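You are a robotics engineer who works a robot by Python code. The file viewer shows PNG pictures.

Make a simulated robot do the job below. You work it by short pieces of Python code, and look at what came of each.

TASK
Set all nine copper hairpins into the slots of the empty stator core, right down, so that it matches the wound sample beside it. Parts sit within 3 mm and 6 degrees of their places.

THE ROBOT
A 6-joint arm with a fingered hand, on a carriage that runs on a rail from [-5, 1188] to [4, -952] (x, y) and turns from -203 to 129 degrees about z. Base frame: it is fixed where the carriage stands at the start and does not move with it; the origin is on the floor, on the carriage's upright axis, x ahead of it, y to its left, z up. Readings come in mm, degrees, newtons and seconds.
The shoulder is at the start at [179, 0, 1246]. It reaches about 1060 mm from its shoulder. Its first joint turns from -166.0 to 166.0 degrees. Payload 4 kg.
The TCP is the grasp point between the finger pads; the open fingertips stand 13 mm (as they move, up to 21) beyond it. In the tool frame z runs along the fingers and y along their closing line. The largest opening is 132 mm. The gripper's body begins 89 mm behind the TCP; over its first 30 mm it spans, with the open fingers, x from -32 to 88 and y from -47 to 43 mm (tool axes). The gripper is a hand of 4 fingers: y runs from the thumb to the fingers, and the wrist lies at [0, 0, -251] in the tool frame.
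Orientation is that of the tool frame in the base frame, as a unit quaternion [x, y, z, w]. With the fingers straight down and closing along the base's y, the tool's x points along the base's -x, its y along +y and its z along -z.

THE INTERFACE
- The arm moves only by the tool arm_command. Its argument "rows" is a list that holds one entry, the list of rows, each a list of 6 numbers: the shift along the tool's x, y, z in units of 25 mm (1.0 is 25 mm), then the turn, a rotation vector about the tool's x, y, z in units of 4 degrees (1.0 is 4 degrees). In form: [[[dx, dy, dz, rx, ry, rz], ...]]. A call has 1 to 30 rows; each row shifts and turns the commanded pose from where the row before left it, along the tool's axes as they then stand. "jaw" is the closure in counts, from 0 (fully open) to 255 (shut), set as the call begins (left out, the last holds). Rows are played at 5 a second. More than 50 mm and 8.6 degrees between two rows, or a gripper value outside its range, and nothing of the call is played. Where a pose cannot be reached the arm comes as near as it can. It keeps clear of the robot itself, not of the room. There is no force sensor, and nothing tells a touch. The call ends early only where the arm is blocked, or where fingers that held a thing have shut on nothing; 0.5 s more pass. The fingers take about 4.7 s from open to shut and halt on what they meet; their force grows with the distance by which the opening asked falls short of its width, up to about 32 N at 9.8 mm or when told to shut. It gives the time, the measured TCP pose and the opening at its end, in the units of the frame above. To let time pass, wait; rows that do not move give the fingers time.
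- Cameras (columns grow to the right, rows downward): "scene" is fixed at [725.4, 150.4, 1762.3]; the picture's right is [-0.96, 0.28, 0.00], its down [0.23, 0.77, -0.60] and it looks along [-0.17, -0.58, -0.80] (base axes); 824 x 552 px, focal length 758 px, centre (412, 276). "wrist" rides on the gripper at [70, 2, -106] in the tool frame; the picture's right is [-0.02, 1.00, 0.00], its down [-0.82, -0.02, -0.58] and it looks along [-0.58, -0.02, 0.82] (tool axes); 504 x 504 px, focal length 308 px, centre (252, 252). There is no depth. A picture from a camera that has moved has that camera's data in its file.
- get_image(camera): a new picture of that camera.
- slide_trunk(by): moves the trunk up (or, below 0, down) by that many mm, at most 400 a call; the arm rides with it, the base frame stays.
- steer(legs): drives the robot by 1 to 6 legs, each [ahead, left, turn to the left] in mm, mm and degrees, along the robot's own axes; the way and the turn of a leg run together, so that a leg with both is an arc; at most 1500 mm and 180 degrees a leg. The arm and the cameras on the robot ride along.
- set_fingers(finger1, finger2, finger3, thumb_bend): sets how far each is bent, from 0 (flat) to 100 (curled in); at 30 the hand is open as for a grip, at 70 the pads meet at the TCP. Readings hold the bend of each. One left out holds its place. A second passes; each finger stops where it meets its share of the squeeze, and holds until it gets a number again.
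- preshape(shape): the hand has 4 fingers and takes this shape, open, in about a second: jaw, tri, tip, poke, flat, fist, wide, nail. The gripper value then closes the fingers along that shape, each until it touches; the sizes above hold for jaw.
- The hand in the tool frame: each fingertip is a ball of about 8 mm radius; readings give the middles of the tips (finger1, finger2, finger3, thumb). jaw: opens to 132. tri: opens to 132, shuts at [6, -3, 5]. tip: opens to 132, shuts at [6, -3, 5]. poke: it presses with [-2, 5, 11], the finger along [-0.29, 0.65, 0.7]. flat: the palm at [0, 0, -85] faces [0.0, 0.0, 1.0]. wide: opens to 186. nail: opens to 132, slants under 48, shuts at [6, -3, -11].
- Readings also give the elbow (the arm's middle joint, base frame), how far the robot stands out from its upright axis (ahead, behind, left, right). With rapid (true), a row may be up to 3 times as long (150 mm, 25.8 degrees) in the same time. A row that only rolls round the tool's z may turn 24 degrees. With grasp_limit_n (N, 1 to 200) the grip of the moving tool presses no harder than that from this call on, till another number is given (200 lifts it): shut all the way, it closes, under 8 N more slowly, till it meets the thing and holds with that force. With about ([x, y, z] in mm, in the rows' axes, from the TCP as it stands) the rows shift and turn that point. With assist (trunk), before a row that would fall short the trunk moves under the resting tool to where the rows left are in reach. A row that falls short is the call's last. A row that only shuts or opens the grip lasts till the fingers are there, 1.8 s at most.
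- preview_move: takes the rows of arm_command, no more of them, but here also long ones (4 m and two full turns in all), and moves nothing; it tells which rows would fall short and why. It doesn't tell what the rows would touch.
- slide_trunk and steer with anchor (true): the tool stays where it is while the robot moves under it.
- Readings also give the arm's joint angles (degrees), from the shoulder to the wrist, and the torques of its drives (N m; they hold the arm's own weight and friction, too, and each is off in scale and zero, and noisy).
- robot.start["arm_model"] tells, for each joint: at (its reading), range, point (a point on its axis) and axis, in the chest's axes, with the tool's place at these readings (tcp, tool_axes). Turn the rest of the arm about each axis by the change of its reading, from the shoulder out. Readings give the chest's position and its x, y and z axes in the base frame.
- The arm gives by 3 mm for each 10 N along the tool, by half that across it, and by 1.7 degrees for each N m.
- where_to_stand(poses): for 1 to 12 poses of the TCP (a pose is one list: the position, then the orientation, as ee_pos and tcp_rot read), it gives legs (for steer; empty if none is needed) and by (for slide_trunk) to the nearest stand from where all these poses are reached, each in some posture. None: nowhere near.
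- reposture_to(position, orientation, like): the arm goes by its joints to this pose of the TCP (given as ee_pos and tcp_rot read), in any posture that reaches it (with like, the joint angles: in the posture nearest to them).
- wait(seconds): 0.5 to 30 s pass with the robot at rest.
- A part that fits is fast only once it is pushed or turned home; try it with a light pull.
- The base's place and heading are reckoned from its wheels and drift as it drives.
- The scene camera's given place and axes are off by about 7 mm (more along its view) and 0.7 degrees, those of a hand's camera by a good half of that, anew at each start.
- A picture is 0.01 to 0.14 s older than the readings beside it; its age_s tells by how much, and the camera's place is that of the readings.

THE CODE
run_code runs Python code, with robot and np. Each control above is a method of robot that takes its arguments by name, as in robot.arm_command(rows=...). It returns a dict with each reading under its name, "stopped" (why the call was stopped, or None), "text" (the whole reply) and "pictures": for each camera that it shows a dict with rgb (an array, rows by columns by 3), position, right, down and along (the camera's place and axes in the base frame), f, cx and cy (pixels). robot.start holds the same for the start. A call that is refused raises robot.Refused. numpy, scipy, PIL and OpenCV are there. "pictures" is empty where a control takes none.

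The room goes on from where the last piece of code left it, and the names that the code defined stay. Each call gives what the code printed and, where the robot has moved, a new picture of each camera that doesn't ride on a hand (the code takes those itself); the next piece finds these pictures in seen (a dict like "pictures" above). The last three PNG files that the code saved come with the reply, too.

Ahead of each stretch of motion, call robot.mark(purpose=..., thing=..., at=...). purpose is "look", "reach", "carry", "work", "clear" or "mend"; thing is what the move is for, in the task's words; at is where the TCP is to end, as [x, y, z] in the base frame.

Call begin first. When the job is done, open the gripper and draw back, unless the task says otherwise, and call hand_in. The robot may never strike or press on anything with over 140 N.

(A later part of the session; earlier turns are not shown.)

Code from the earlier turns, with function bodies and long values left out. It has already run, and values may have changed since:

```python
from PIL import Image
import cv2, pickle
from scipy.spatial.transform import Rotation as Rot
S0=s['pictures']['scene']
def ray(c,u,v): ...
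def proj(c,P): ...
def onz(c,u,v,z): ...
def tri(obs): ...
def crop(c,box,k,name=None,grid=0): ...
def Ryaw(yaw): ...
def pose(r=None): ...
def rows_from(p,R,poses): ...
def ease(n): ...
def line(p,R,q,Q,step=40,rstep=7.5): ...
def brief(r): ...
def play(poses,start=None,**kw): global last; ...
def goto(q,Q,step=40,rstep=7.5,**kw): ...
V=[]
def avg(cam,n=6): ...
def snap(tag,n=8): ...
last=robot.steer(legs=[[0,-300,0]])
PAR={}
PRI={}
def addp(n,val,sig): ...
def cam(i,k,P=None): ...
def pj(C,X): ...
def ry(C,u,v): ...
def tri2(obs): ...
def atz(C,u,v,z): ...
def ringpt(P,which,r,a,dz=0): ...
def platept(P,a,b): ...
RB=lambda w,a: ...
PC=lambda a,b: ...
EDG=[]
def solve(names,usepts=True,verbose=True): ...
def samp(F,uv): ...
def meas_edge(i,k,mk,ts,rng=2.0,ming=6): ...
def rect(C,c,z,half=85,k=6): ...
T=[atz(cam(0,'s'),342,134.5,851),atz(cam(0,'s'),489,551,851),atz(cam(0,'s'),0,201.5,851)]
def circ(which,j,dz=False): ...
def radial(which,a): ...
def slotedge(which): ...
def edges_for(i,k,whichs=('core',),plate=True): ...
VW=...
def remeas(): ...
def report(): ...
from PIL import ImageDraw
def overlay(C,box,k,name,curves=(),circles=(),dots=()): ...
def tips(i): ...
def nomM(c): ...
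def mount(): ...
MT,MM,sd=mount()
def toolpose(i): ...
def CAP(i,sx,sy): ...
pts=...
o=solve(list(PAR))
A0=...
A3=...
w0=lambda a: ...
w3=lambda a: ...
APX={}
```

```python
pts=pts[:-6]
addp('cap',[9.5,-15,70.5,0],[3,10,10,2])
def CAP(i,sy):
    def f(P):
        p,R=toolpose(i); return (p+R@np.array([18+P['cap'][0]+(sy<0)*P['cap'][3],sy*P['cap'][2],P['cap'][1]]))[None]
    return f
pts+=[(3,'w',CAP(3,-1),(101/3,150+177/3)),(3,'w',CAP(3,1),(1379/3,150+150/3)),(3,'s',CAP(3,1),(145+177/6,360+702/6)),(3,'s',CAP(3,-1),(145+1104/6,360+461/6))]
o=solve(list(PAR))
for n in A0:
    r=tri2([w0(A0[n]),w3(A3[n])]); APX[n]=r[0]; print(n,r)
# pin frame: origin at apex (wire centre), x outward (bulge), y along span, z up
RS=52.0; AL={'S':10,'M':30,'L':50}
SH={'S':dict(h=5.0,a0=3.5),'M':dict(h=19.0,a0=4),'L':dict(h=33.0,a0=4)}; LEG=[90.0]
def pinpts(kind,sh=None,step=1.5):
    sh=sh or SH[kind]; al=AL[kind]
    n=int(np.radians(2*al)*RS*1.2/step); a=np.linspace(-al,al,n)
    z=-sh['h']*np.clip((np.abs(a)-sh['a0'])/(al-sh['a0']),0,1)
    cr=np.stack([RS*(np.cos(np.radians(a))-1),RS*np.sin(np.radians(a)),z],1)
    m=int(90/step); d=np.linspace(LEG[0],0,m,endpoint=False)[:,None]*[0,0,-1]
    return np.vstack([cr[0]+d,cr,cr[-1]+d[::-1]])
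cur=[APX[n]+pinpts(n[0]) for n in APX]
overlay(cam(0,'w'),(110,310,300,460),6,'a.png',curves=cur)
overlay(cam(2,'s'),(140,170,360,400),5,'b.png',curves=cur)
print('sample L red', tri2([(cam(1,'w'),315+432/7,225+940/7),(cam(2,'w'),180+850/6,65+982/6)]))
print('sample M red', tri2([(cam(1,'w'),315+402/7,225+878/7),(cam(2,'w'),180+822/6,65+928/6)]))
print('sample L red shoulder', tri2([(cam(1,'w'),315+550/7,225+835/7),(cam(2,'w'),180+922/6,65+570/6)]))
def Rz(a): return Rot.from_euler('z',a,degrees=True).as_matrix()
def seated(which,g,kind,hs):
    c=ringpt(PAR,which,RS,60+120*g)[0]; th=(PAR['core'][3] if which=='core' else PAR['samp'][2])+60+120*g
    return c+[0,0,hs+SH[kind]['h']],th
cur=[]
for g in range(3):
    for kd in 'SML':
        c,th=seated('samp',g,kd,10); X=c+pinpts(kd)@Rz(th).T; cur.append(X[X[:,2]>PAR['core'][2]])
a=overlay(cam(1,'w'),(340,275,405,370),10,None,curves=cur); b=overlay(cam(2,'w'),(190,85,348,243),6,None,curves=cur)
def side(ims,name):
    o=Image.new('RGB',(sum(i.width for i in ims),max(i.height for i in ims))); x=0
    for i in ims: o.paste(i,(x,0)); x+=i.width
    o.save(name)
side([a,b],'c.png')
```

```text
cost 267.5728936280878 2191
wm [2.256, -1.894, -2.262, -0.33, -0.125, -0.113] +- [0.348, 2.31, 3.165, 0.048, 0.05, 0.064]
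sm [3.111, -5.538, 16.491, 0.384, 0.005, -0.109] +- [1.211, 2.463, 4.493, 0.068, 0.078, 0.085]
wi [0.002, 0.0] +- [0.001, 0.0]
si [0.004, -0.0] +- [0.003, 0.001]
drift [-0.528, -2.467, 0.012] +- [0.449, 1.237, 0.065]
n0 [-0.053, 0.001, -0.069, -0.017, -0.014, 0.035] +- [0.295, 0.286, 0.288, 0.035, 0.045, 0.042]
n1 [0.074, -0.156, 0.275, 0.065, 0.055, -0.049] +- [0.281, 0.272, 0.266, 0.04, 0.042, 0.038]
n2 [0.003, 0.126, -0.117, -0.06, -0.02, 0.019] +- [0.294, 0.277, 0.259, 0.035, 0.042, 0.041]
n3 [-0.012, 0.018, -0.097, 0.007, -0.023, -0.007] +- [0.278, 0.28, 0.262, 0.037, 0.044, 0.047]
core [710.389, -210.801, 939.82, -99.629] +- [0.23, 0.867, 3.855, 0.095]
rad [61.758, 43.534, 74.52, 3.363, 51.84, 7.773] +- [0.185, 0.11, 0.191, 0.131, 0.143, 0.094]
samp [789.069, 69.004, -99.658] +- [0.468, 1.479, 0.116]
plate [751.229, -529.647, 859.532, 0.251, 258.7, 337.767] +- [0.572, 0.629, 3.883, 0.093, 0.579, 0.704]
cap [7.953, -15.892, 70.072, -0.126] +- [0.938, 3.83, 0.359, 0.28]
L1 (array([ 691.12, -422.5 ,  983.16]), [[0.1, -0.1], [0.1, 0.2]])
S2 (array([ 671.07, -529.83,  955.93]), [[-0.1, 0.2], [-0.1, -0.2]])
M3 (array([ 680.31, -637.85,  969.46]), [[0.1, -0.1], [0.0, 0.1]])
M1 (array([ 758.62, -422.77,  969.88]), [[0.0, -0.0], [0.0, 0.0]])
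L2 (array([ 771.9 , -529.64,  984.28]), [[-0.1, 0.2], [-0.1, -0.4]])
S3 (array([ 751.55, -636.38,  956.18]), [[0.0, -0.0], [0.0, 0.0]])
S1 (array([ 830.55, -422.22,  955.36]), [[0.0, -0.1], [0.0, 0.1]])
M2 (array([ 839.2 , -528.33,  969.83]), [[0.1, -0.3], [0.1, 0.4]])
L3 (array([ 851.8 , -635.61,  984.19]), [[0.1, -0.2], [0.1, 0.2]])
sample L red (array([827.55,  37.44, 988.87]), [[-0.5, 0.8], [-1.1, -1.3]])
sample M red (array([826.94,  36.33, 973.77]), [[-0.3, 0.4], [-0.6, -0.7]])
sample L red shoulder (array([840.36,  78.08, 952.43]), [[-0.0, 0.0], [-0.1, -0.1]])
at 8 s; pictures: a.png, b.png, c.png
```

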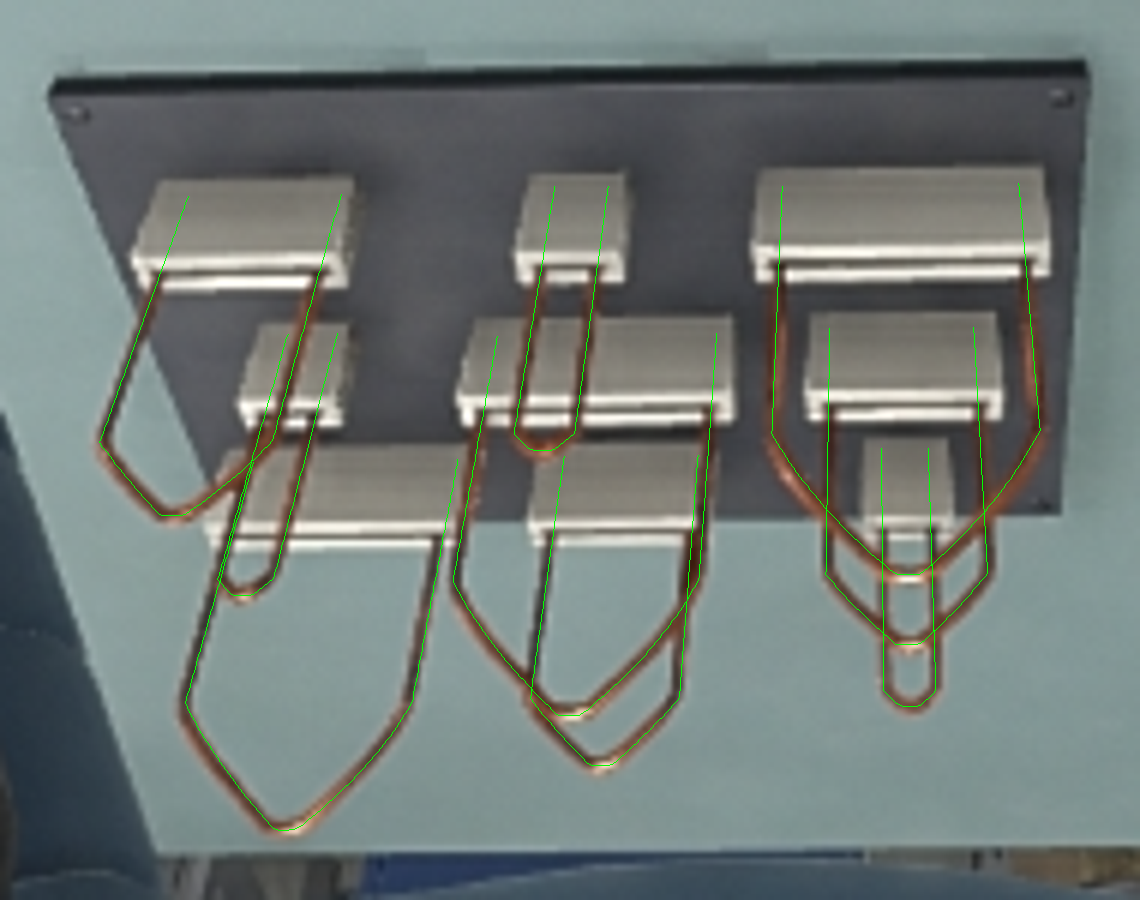

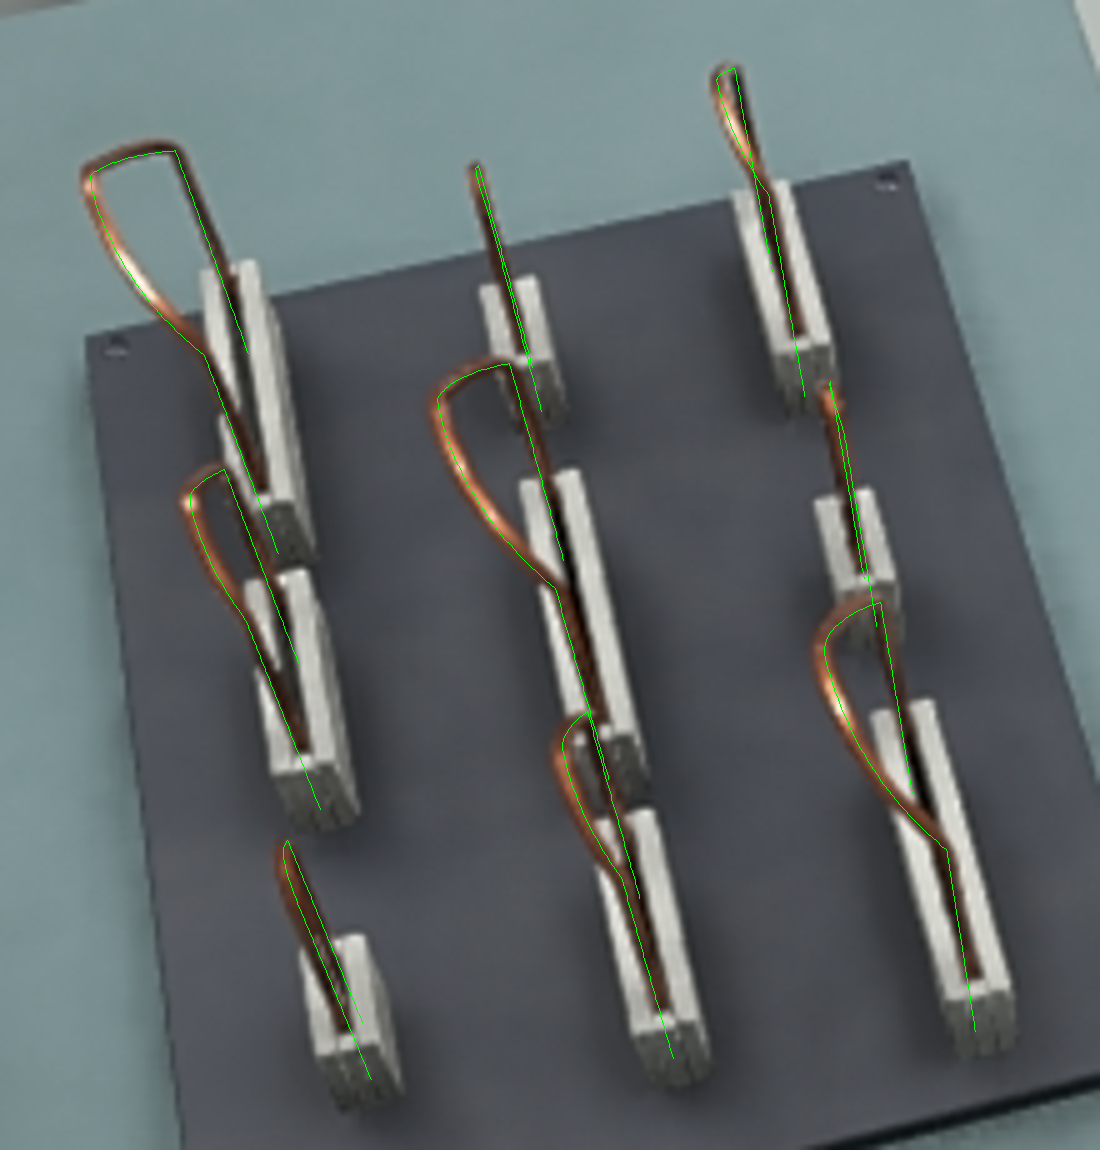

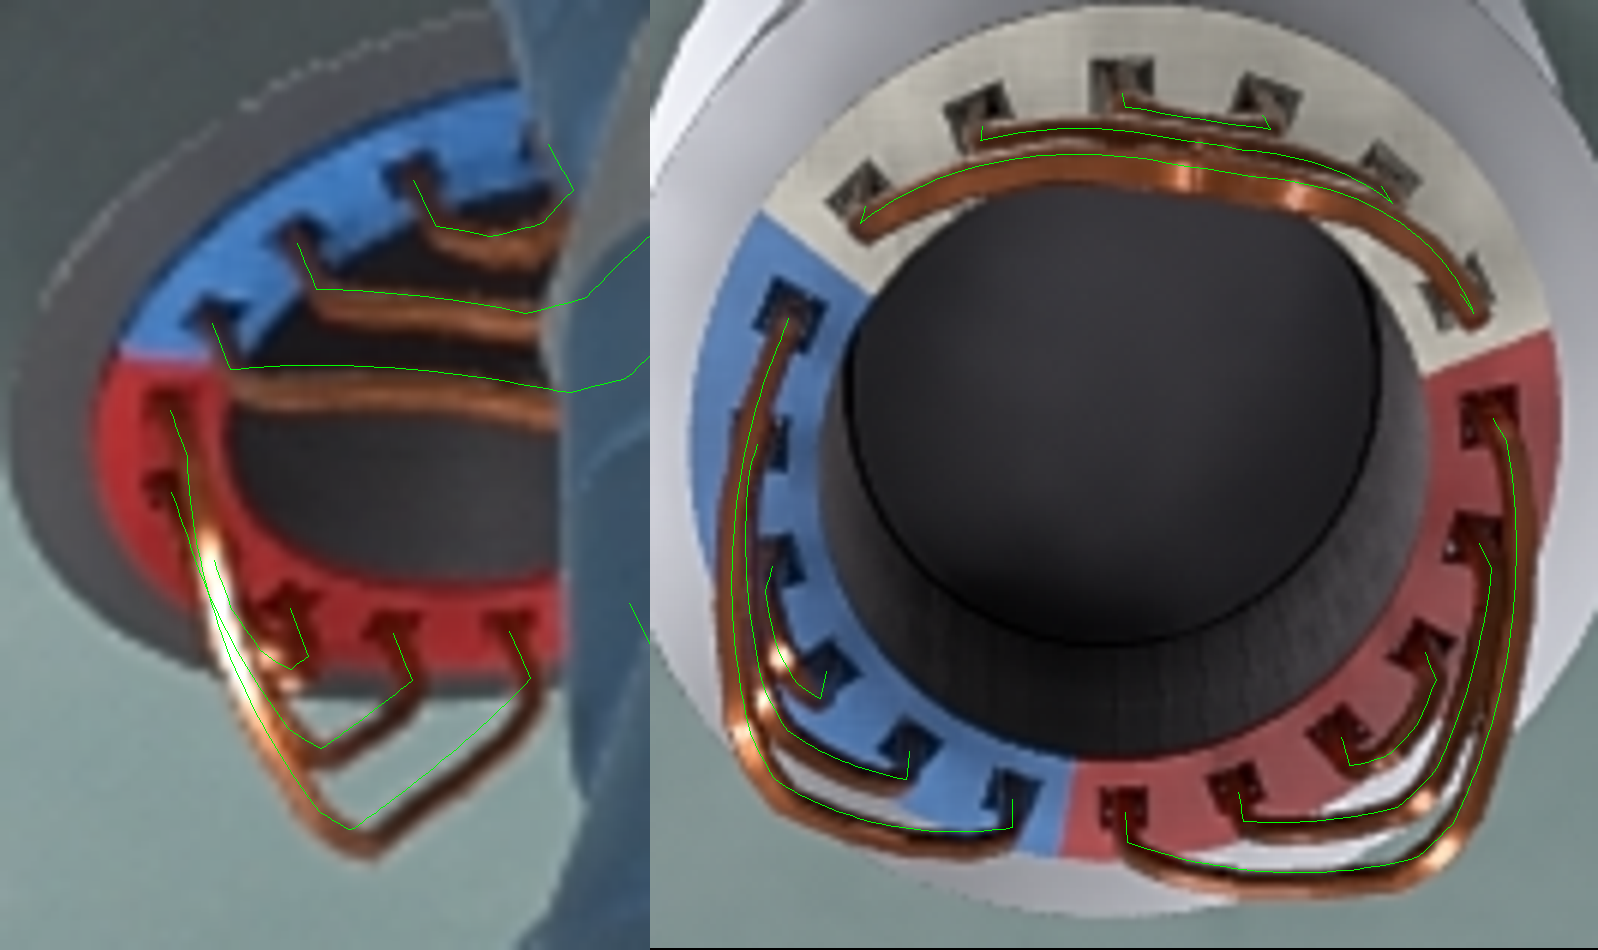

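```python
p1,R1=pose(); p2,R2=toolpose(3)
print(p1,p2)
CMD=[(p1+p2)/2,Rot.from_matrix([R1,R2]).mean().as_matrix()]
LOG=[]
def play(poses,**kw):
    global last
    last=robot.arm_command(rows=[rows_from(CMD[0],CMD[1],poses)],**kw)
    CMD[0],CMD[1]=np.array(poses[-1][0],float),poses[-1][1]
    p,R=pose(); LOG.append((CMD[0].copy(),CMD[1].copy(),p,R))
    brief(last); print('   read-cmd',p-CMD[0],np.degrees(Rot.from_matrix(R@CMD[1].T).as_rotvec()),'tips',last['fingertips'])
    return last
def goto(q,Q=None,step=40,rstep=7.5,**kw):
    return play(line(CMD[0],CMD[1],np.array(q,float),CMD[1] if Q is None else Q,step,rstep),**kw)
def snap(tag,n=8):
    a=avg('wrist',n)[0]; b=avg('scene',3)[0]
    V.append(dict(tag=tag,w=a,s=b,cmd=(CMD[0].copy(),CMD[1].copy()),r={k:v for k,v in last.items() if k!='pictures'}))
    i=len(V)-1; addp('n%d'%i,[0]*6,[.5,.5,.5,.08,.08,.08]); p,R=toolpose(i)
    print('view',i,'camtool-cmd',p-CMD[0],np.degrees(Rot.from_matrix(R@CMD[1].T).as_rotvec()))
    return i
g=APX['S1']+[0,-18,1]
robot.mark(purpose='reach',thing='small copper hairpin',at=g.round(1).tolist())
goto(g+[0,0,45],Ryaw(90),step=17,jaw=205)
i=snap('S1 hover'); crop(V[i]['w'],(0,0,504,504),2,'a.png')
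```

```text
[ 774.5 -203.5 1090.8] [ 774.53 -205.   1089.97]
t 12.8 pos [ 831.9 -439.4 1000.3] yaw 89.84 z [ 0.08 -0.08] grip 26.2 stop None j [12.2, 52.3, 0.0, 79.7, -0.1, 47.9, -12.0]
   read-cmd [ 1.35  0.82 -1.06] [-0.08 -0.08 -0.16] tips [[18.0, 21.4, 5.0], [-17.9, 20.6, 4.6], [-17.5, -20.5, 4.5], [18.8, -21.2, 5.6]]
view 4 camtool-cmd [ 1.55  2.2  -1.37] [-0.11 -0.28 -0.18]
at 13 s; pictures: scene, a.png
```

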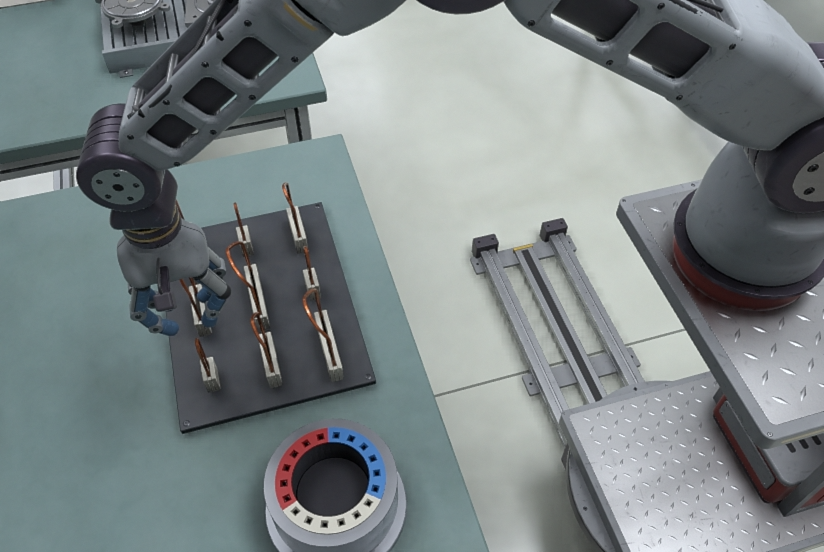

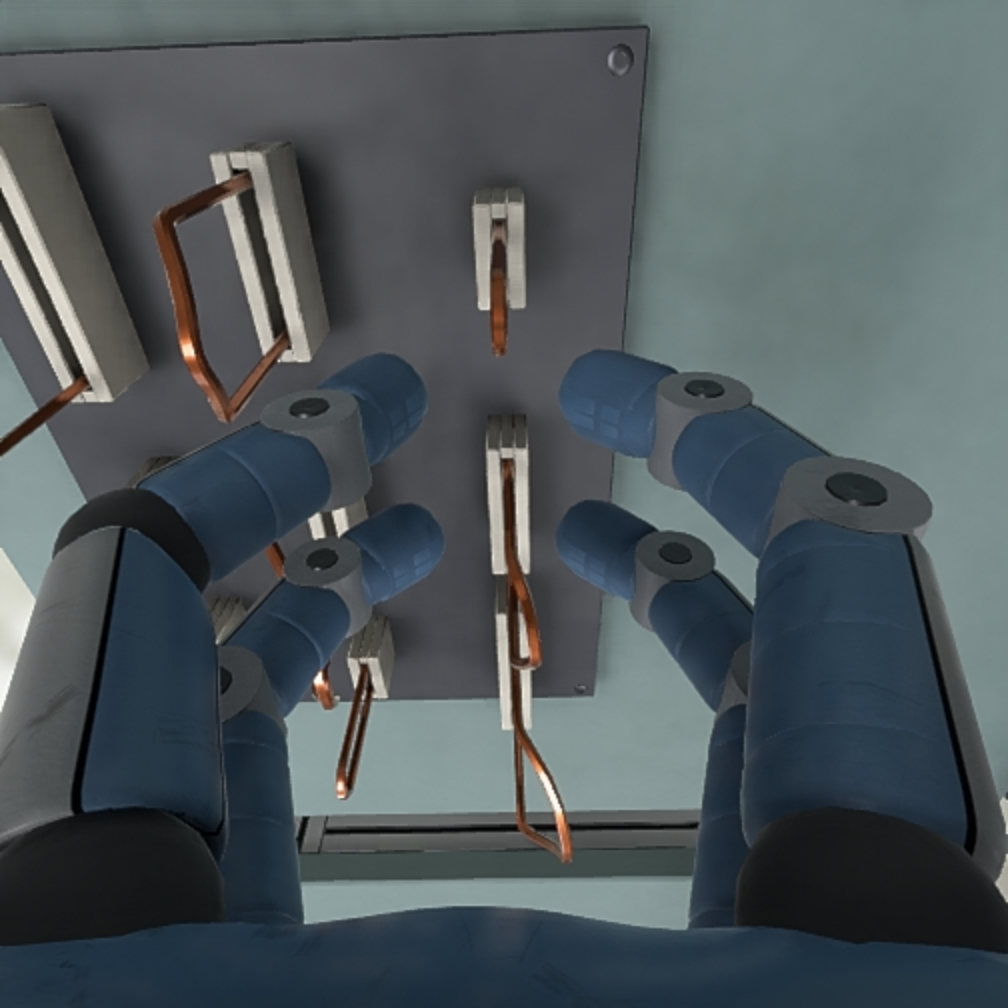

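```python
midmask=np.zeros((504,504),np.uint8)
cv2.fillPoly(midmask,[np.array([(0,560),(100,470),(280,380),(390,335),(450,380),(460,560),(400,700),(320,720),(310,895),(685,895),(690,700),(540,560),(545,370),(610,335),(750,370),(940,480),(1008,640),(1008,1008),(0,1008)])//2],1)
V[4]['wmask']=midmask
for i in range(4): PRI['n%d'%i]=(np.zeros(6),np.array([.5,.5,.5,.08,.08,.08]))
def darkc(C,u,v,r=7,it=3):
    L=C['F']@[.3,.59,.11]
    for _ in range(it):
        y,x=np.mgrid[int(v-r*1.6):int(v+r*1.6)+1,int(u-r*2):int(u+r*2)+1]; e=((x+.5-u)/(r*1.65))**2+((y+.5-v)/(r*1.1))**2
        l=L[y,x]; hi=np.median(l[(e>.8)&(e<1.2)]); lo=np.median(l[e<.2]); wt=np.clip((hi*.75+lo*.25-l)/(.5*(hi-lo)),0,1)*(e<1)
        u=((x+.5)*wt).sum()/wt.sum(); v=((y+.5)*wt).sum()/wt.sum()
    return u,v
pts+=[(4,'w',PC(1,1),(649/2,28/2)),(4,'w',PC(1,-1),(594/2,695/2))]
solve(list(PAR),verbose=False)
VW[4,'w']=dict()
for it in range(2):
    remeas(); o=solve(list(PAR),verbose=it==1)
for n in A0: APX[n]=tri2([w0(A0[n]),w3(A3[n])])[0]
print(APX['S1'])
cur=[APX[n]+pinpts(n[0]) for n in APX]
overlay(cam(4,'w'),(70,60,390,320),4,'a.png',curves=cur,circles=[(x,8) for x in tips(4)],dots=[tips(4)])
overlay(cam(4,'s'),(120,270,240,400),8,'b.png',curves=cur,circles=[(x,8) for x in tips(4)],dots=[tips(4)])
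def toolcam():
    m=PAR['wm']; C=cam(3,'w'); C['o']=MT+MM@m[:3]; C['M']=MM@Rot.from_rotvec(np.radians(m[3:])).as_matrix(); return C
TC=toolcam(); print(TC['o'])
def atx(C,u,v,x):
    o,d=ry(C,u,v); return o+d*(x-o[0])/d[0]
cs=[darkc(cam(4,'w'),*a,r=r) for a,r in (((154.5,203.5),7),((352,194.5),7),((161.5,279.3),7),((337,276.7),7))]
print(cs)
for cx in (7,8,9,10):
    print(cx,[atx(TC,*c,x+cx) for c,x in zip(cs,(18,18,-18,-18))], atx(TC,101/3,150+177/3,18+cx),atx(TC,1379/3,200,18+cx))
```

```text
cost 282.02942955600327 2282
wm [1.199, -1.518, -2.226, -0.327, -0.024, -0.252] +- [0.371, 2.31, 3.175, 0.057, 0.059, 0.07]
sm [4.03, -5.756, 18.508, 0.383, -0.122, -0.276] +- [1.204, 2.495, 4.389, 0.068, 0.076, 0.086]
wi [0.001, 0.0] +- [0.001, 0.0]
si [0.002, -0.0] +- [0.003, 0.001]
drift [-0.06, -3.314, 0.083] +- [0.591, 1.397, 0.073]
n0 [-0.157, 0.108, -0.03, -0.023, -0.025, 0.089] +- [0.474, 0.456, 0.461, 0.051, 0.062, 0.057]
n1 [0.091, -0.251, 0.412, 0.091, 0.079, -0.064] +- [0.443, 0.43, 0.405, 0.058, 0.058, 0.052]
n2 [-0.104, 0.052, -0.099, -0.055, -0.036, 0.015] +- [0.482, 0.442, 0.397, 0.05, 0.059, 0.057]
n3 [0.734, -0.329, -0.378, 0.027, 0.039, -0.022] +- [0.367, 0.395, 0.358, 0.049, 0.054, 0.059]
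core [710.658, -210.697, 940.297, -99.404] +- [0.223, 1.06, 3.833, 0.096]
rad [61.684, 43.482, 74.43, 3.359, 51.78, 7.763] +- [0.173, 0.1, 0.178, 0.131, 0.134, 0.094]
samp [788.104, 69.126, -99.416] +- [0.47, 1.613, 0.114]
plate [752.758, -529.294, 859.826, 0.459, 258.68, 337.724] +- [0.53, 0.805, 3.849, 0.089, 0.551, 0.726]
cap [8.428, -16.25, 69.968, -0.599] +- [1.118, 3.826, 0.35, 0.292]
n4 [-0.545, 0.395, 0.073, -0.053, -0.058, -0.027] +- [0.444, 0.412, 0.42, 0.062, 0.066, 0.062]
[ 831.54 -421.63  955.73]
[  71.83    3.37 -107.57]
[(np.float64(154.76265637591106), np.float64(203.61891021000204)), (np.float64(352.4188953863325), np.float64(194.32789905360468)), (np.float64(161.20650058149133), np.float64(279.52772566022395)), (np.float64(337.73852212694146), np.float64(276.73273335495844))]
7 [array([ 25.  , -31.19, -13.07]), array([25.  , 36.66, -8.61]), array([-11.  , -36.64, -10.44]), array([-11.  ,  36.24, -10.17])] [ 25.   -71.37 -15.48] [ 25.    70.38 -14.38]
8 [array([ 26.  , -30.45, -15.09]), array([ 26.  ,  35.95, -10.72]), array([-10.  , -36.15, -11.62]), array([-10.  ,  35.84, -11.35])] [ 26.   -69.78 -17.45] [ 26.    68.95 -16.37]
9 [array([ 27.  , -29.71, -17.11]), array([ 27.  ,  35.24, -12.83]), array([ -9.  , -35.67, -12.79]), array([ -9.  ,  35.45, -12.53])] [ 27.   -68.18 -19.42] [ 27.    67.52 -18.36]
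10 [array([ 28.  , -28.97, -19.13]), array([ 28.  ,  34.53, -14.95]), array([ -8.  , -35.19, -13.96]), array([ -8.  ,  35.05, -13.7 ])] [ 28.   -66.59 -21.38] [ 28.    66.09 -20.35]
at 13 s; pictures: a.png, b.png
```

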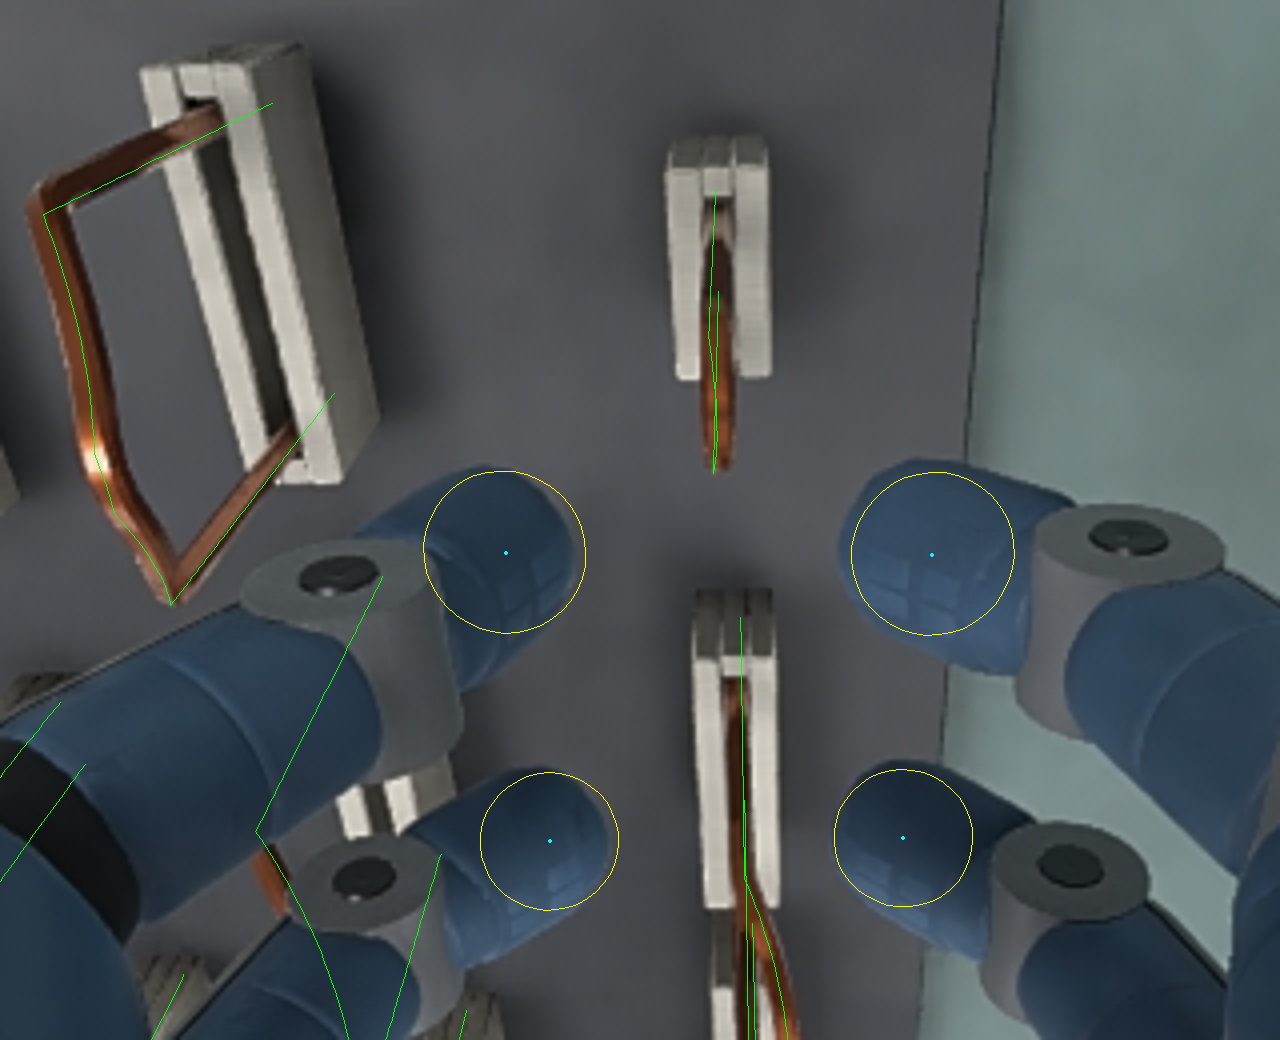

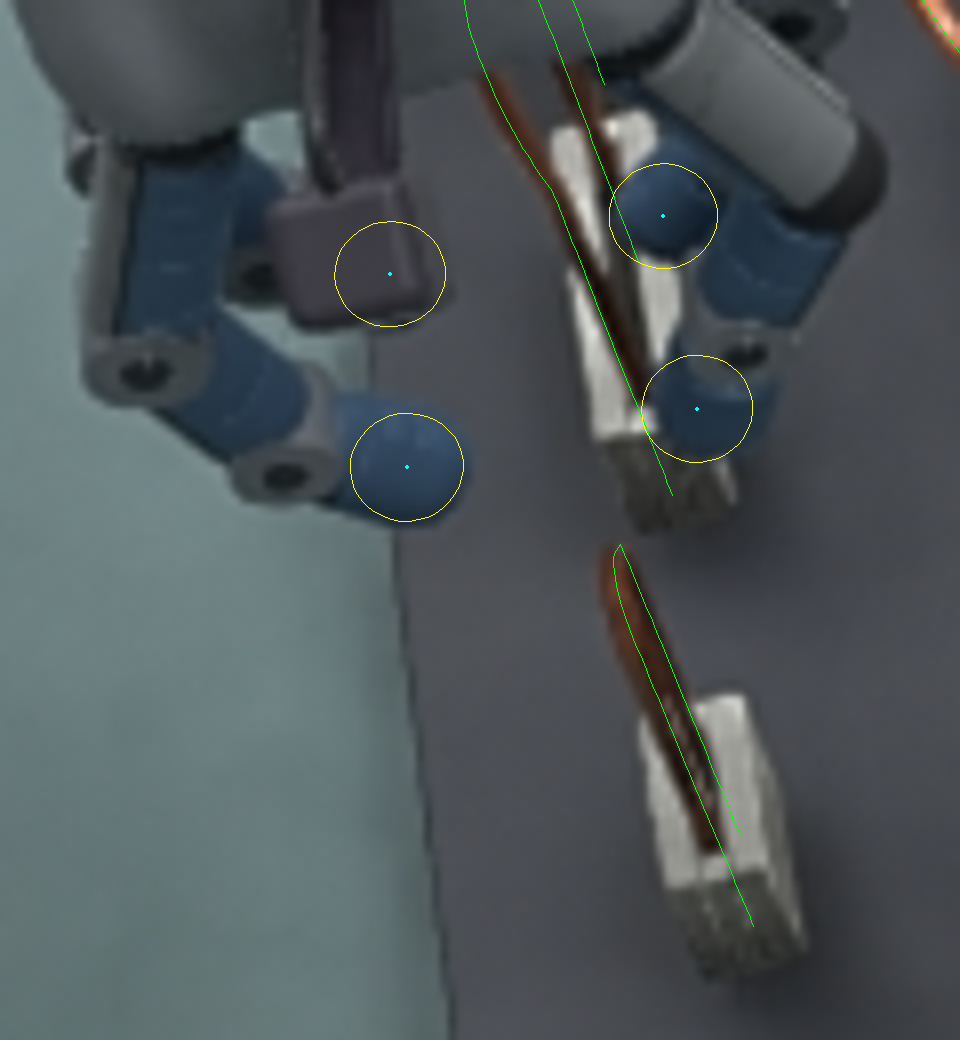

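```python
MT,MM,sd=mount(); print(MT,sd)
_bt={}
def basetool(i):
    if i not in _bt:
        p1,R1=pose(V[i]['r']); p2,R2=toolpose(i)
        _bt[i]=(.65*p1+.35*p2,Rot.from_matrix([R1,R2]).mean(weights=[.6,.4]).as_matrix())
    return _bt[i]
def rv(a): return cv2.Rodrigues(np.radians(np.asarray(a,float)))[0]
def tool(i,P=None):
    P=P or PAR; p,R=basetool(i); n=P['n%d'%i]; p=p+n[:3]; R=rv(n[3:])@R
    if i<3:
        d=P['drift']; Z=rv([0,0,d[2]]); p=Z@(p-[0,-300,0])+[d[0],d[1]-300,0]; R=Z@R
    return p,R
SM=nomM(S0)
def cam(i,k,P=None):
    P=P or PAR; c=V[i][k]; m=P[k+'m']
    if k=='w':
        p,R=tool(i,P); o=p+R@(MT+MM@m[:3]); M=R@MM@rv(m[3:])
    else: o=S0['position']+SM@m[:3]; M=SM@rv(m[3:])
    return dict(o=o,M=M,f=c['f']*(1+P[k+'i'][0]),k1=P[k+'i'][1],c=np.array([c['cx'],c['cy']]),F=c['F'])
for i in range(len(V)): addp('n%d'%i,[0]*6,[.4,.4,.4,.07,.07,.07])
def tips(i,nominal=True):
    p,R=tool(i); T=np.array(V[i]['r']['fingertips'])
    if nominal: T[:,0]=[18,-18,-18,18]; T[:,2]=5
    return p+T@R.T
pts=[x for x in pts if not (x[0]==3 and 'CAP' in x[2].__qualname__)]
for d in (PAR,PRI): d.pop('cap',None)
addp('cap',[8.5,-17,69,-17.5,-69.5,-11.5,35.8,-16,-30,0],[2,9,9,9,9,9,9,9,9,.5])
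def TP(i,fn):
    def f(P):
        p,R=tool(i,P); return (p+R@np.array(fn(P['cap'])))[None]
    return f
f1o=lambda c:[18+c[0],c[2],c[1]]; tho=lambda c:[18+c[0]+c[9],c[4],c[3]]; f3o=lambda c:[-18+c[0],-c[2],c[1]]; f2o=lambda c:[-18+c[0],c[2],c[1]]
f1m=lambda c:[18+c[0],c[6],c[5]]; f2m=lambda c:[-18+c[0],c[6],c[5]]; f3m=lambda c:[-18+c[0],-c[6],c[5]]; thm=lambda c:[18+c[0]+c[9],c[8],c[7]]
pts+=[(3,'w',TP(3,tho),(101/3,150+177/3)),(3,'w',TP(3,f1o),(1379/3,200)),(3,'s',TP(3,f1o),(145+177/6,360+702/6)),(3,'s',TP(3,tho),(145+1104/6,360+461/6)),(3,'s',TP(3,f3o),(145+1056/6,360+254/6)),
(4,'w',TP(4,thm),cs[0]),(4,'w',TP(4,f1m),cs[1]),(4,'w',TP(4,f3m),cs[2]),(4,'w',TP(4,f2m),cs[3]),(4,'s',TP(4,f1m),(120+285/8,270+477/8)),(4,'s',TP(4,thm),(120+747/8,270+357/8)),
(0,'s',TP(0,lambda c:[-18-c[0],c[2],c[1]]),(605+478/6,30+773/6)),(0,'s',TP(0,lambda c:[18-c[0],c[2],c[1]]),(605+658/6,30+733/6)),(0,'s',TP(0,lambda c:[-18-c[0],-c[2],c[1]]),(605+133/6,30+297/6))]
for it in range(3):
    remeas(); o=solve(list(PAR),verbose=it==2)
print((o.fun[:2*len(pts)]*0.4).reshape(-1,2)[-14:].T)
for n in A0: APX[n]=tri2([w0(A0[n]),w3(A3[n])])[0]
print(APX); print(toolcam()['o'])
for i in range(5): print(i,tool(i)[0]-pose(V[i]['r'])[0],tool(i)[0]-toolpose(i)[0])
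cur=[APX[n]+pinpts(n[0]) for n in APX]
overlay(cam(4,'w'),(70,60,390,320),4,'a.png',curves=cur,circles=[(x,8) for x in tips(4)],dots=[tips(4)])
overlay(cam(4,'s'),(120,270,240,400),8,'b.png',curves=cur,circles=[(x,8) for x in tips(4)],dots=[tips(4)])
overlay(cam(0,'s'),(605,30,765,195),6,'c.png',circles=[(x,8) for x in tips(0)],dots=[tips(0)])
```

```text
[  69.62    2.08 -106.57] [0.99 0.25 0.61]
cost 299.92041691928523 2301
wm [1.47, -1.62, -3.26, -0.276, -0.028, -0.149] +- [0.152, 1.779, 2.501, 0.051, 0.047, 0.052]
sm [4.244, -5.311, 16.012, 0.368, -0.1, -0.225] +- [1.085, 2.078, 3.433, 0.061, 0.065, 0.066]
wi [0.0, 0.0] +- [0.001, 0.0]
si [0.003, 0.0] +- [0.003, 0.001]
drift [0.437, -2.951, 0.13] +- [0.504, 1.043, 0.064]
n0 [-0.011, -0.07, 0.136, -0.003, 0.005, -0.018] +- [0.377, 0.37, 0.338, 0.053, 0.046, 0.048]
n1 [-0.004, 0.209, -0.169, -0.021, 0.036, 0.074] +- [0.34, 0.318, 0.318, 0.049, 0.053, 0.049]
n2 [0.023, -0.169, 0.297, -0.088, 0.047, -0.014] +- [0.368, 0.365, 0.281, 0.045, 0.056, 0.046]
n3 [0.637, -0.143, -0.285, 0.021, -0.028, 0.029] +- [0.329, 0.318, 0.257, 0.043, 0.051, 0.051]
core [710.836, -209.246, 940.773, -99.463] +- [0.347, 0.448, 3.052, 0.081]
rad [61.779, 43.545, 74.536, 3.365, 51.852, 7.766] +- [0.123, 0.051, 0.094, 0.13, 0.084, 0.094]
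samp [788.64, 70.841, -99.478] +- [0.598, 0.611, 0.103]
plate [752.775, -528.319, 860.049, 0.393, 259.149, 338.107] +- [0.413, 0.469, 3.063, 0.071, 0.308, 0.467]
n4 [-0.623, 0.192, 0.022, -0.012, 0.023, 0.008] +- [0.331, 0.321, 0.306, 0.053, 0.056, 0.053]
cap [8.568, -16.339, 70.037, -16.882, -70.388, -11.315, 36.369, -14.636, -30.561, 0.019] +- [0.426, 3.042, 0.209, 3.058, 0.372, 3.04, 0.136, 3.061, 0.231, 0.276]
[[ 0.07  0.34 -0.05  0.12 -0.24 -0.12 -0.2  -0.37 -0.05  0.1  -0.38  0.15 -0.36  0.33]
 [ 0.   -0.13 -0.25 -0.25  0.85 -0.06  0.99 -0.44 -0.43 -0.25  0.17 -0.23 -0.    0.4 ]]
{'L1': array([ 692.03, -421.37,  983.93]), 'S2': array([ 672.27, -528.89,  956.51]), 'M3': array([ 681.78, -637.06,  969.96]), 'M1': array([ 759.62, -421.47,  970.67]), 'L2': array([ 773.17, -528.49,  984.98]), 'S3': array([ 753.13, -635.42,  956.71]), 'S1': array([ 831.67, -420.72,  956.16]), 'M2': array([ 840.6 , -527.  ,  970.55]), 'L3': array([ 853.49, -634.42,  984.83])}
[  72.78    3.63 -108.29]
0 [ 0.72 -2.48  0.09] [ 0.69 -2.5   0.22]
1 [-0.21 -1.77  0.21] [ 0.51 -1.19 -0.87]
2 [-0.29 -1.38  0.32] [-0.7  -1.36  0.25]
3 [ 0.63 -0.76 -0.55] [0.64 1.01 0.21]
4 [-0.57  0.58 -0.07] [-0.73 -0.52  0.19]
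at 13 s; pictures: a.png, b.png, c.png
```

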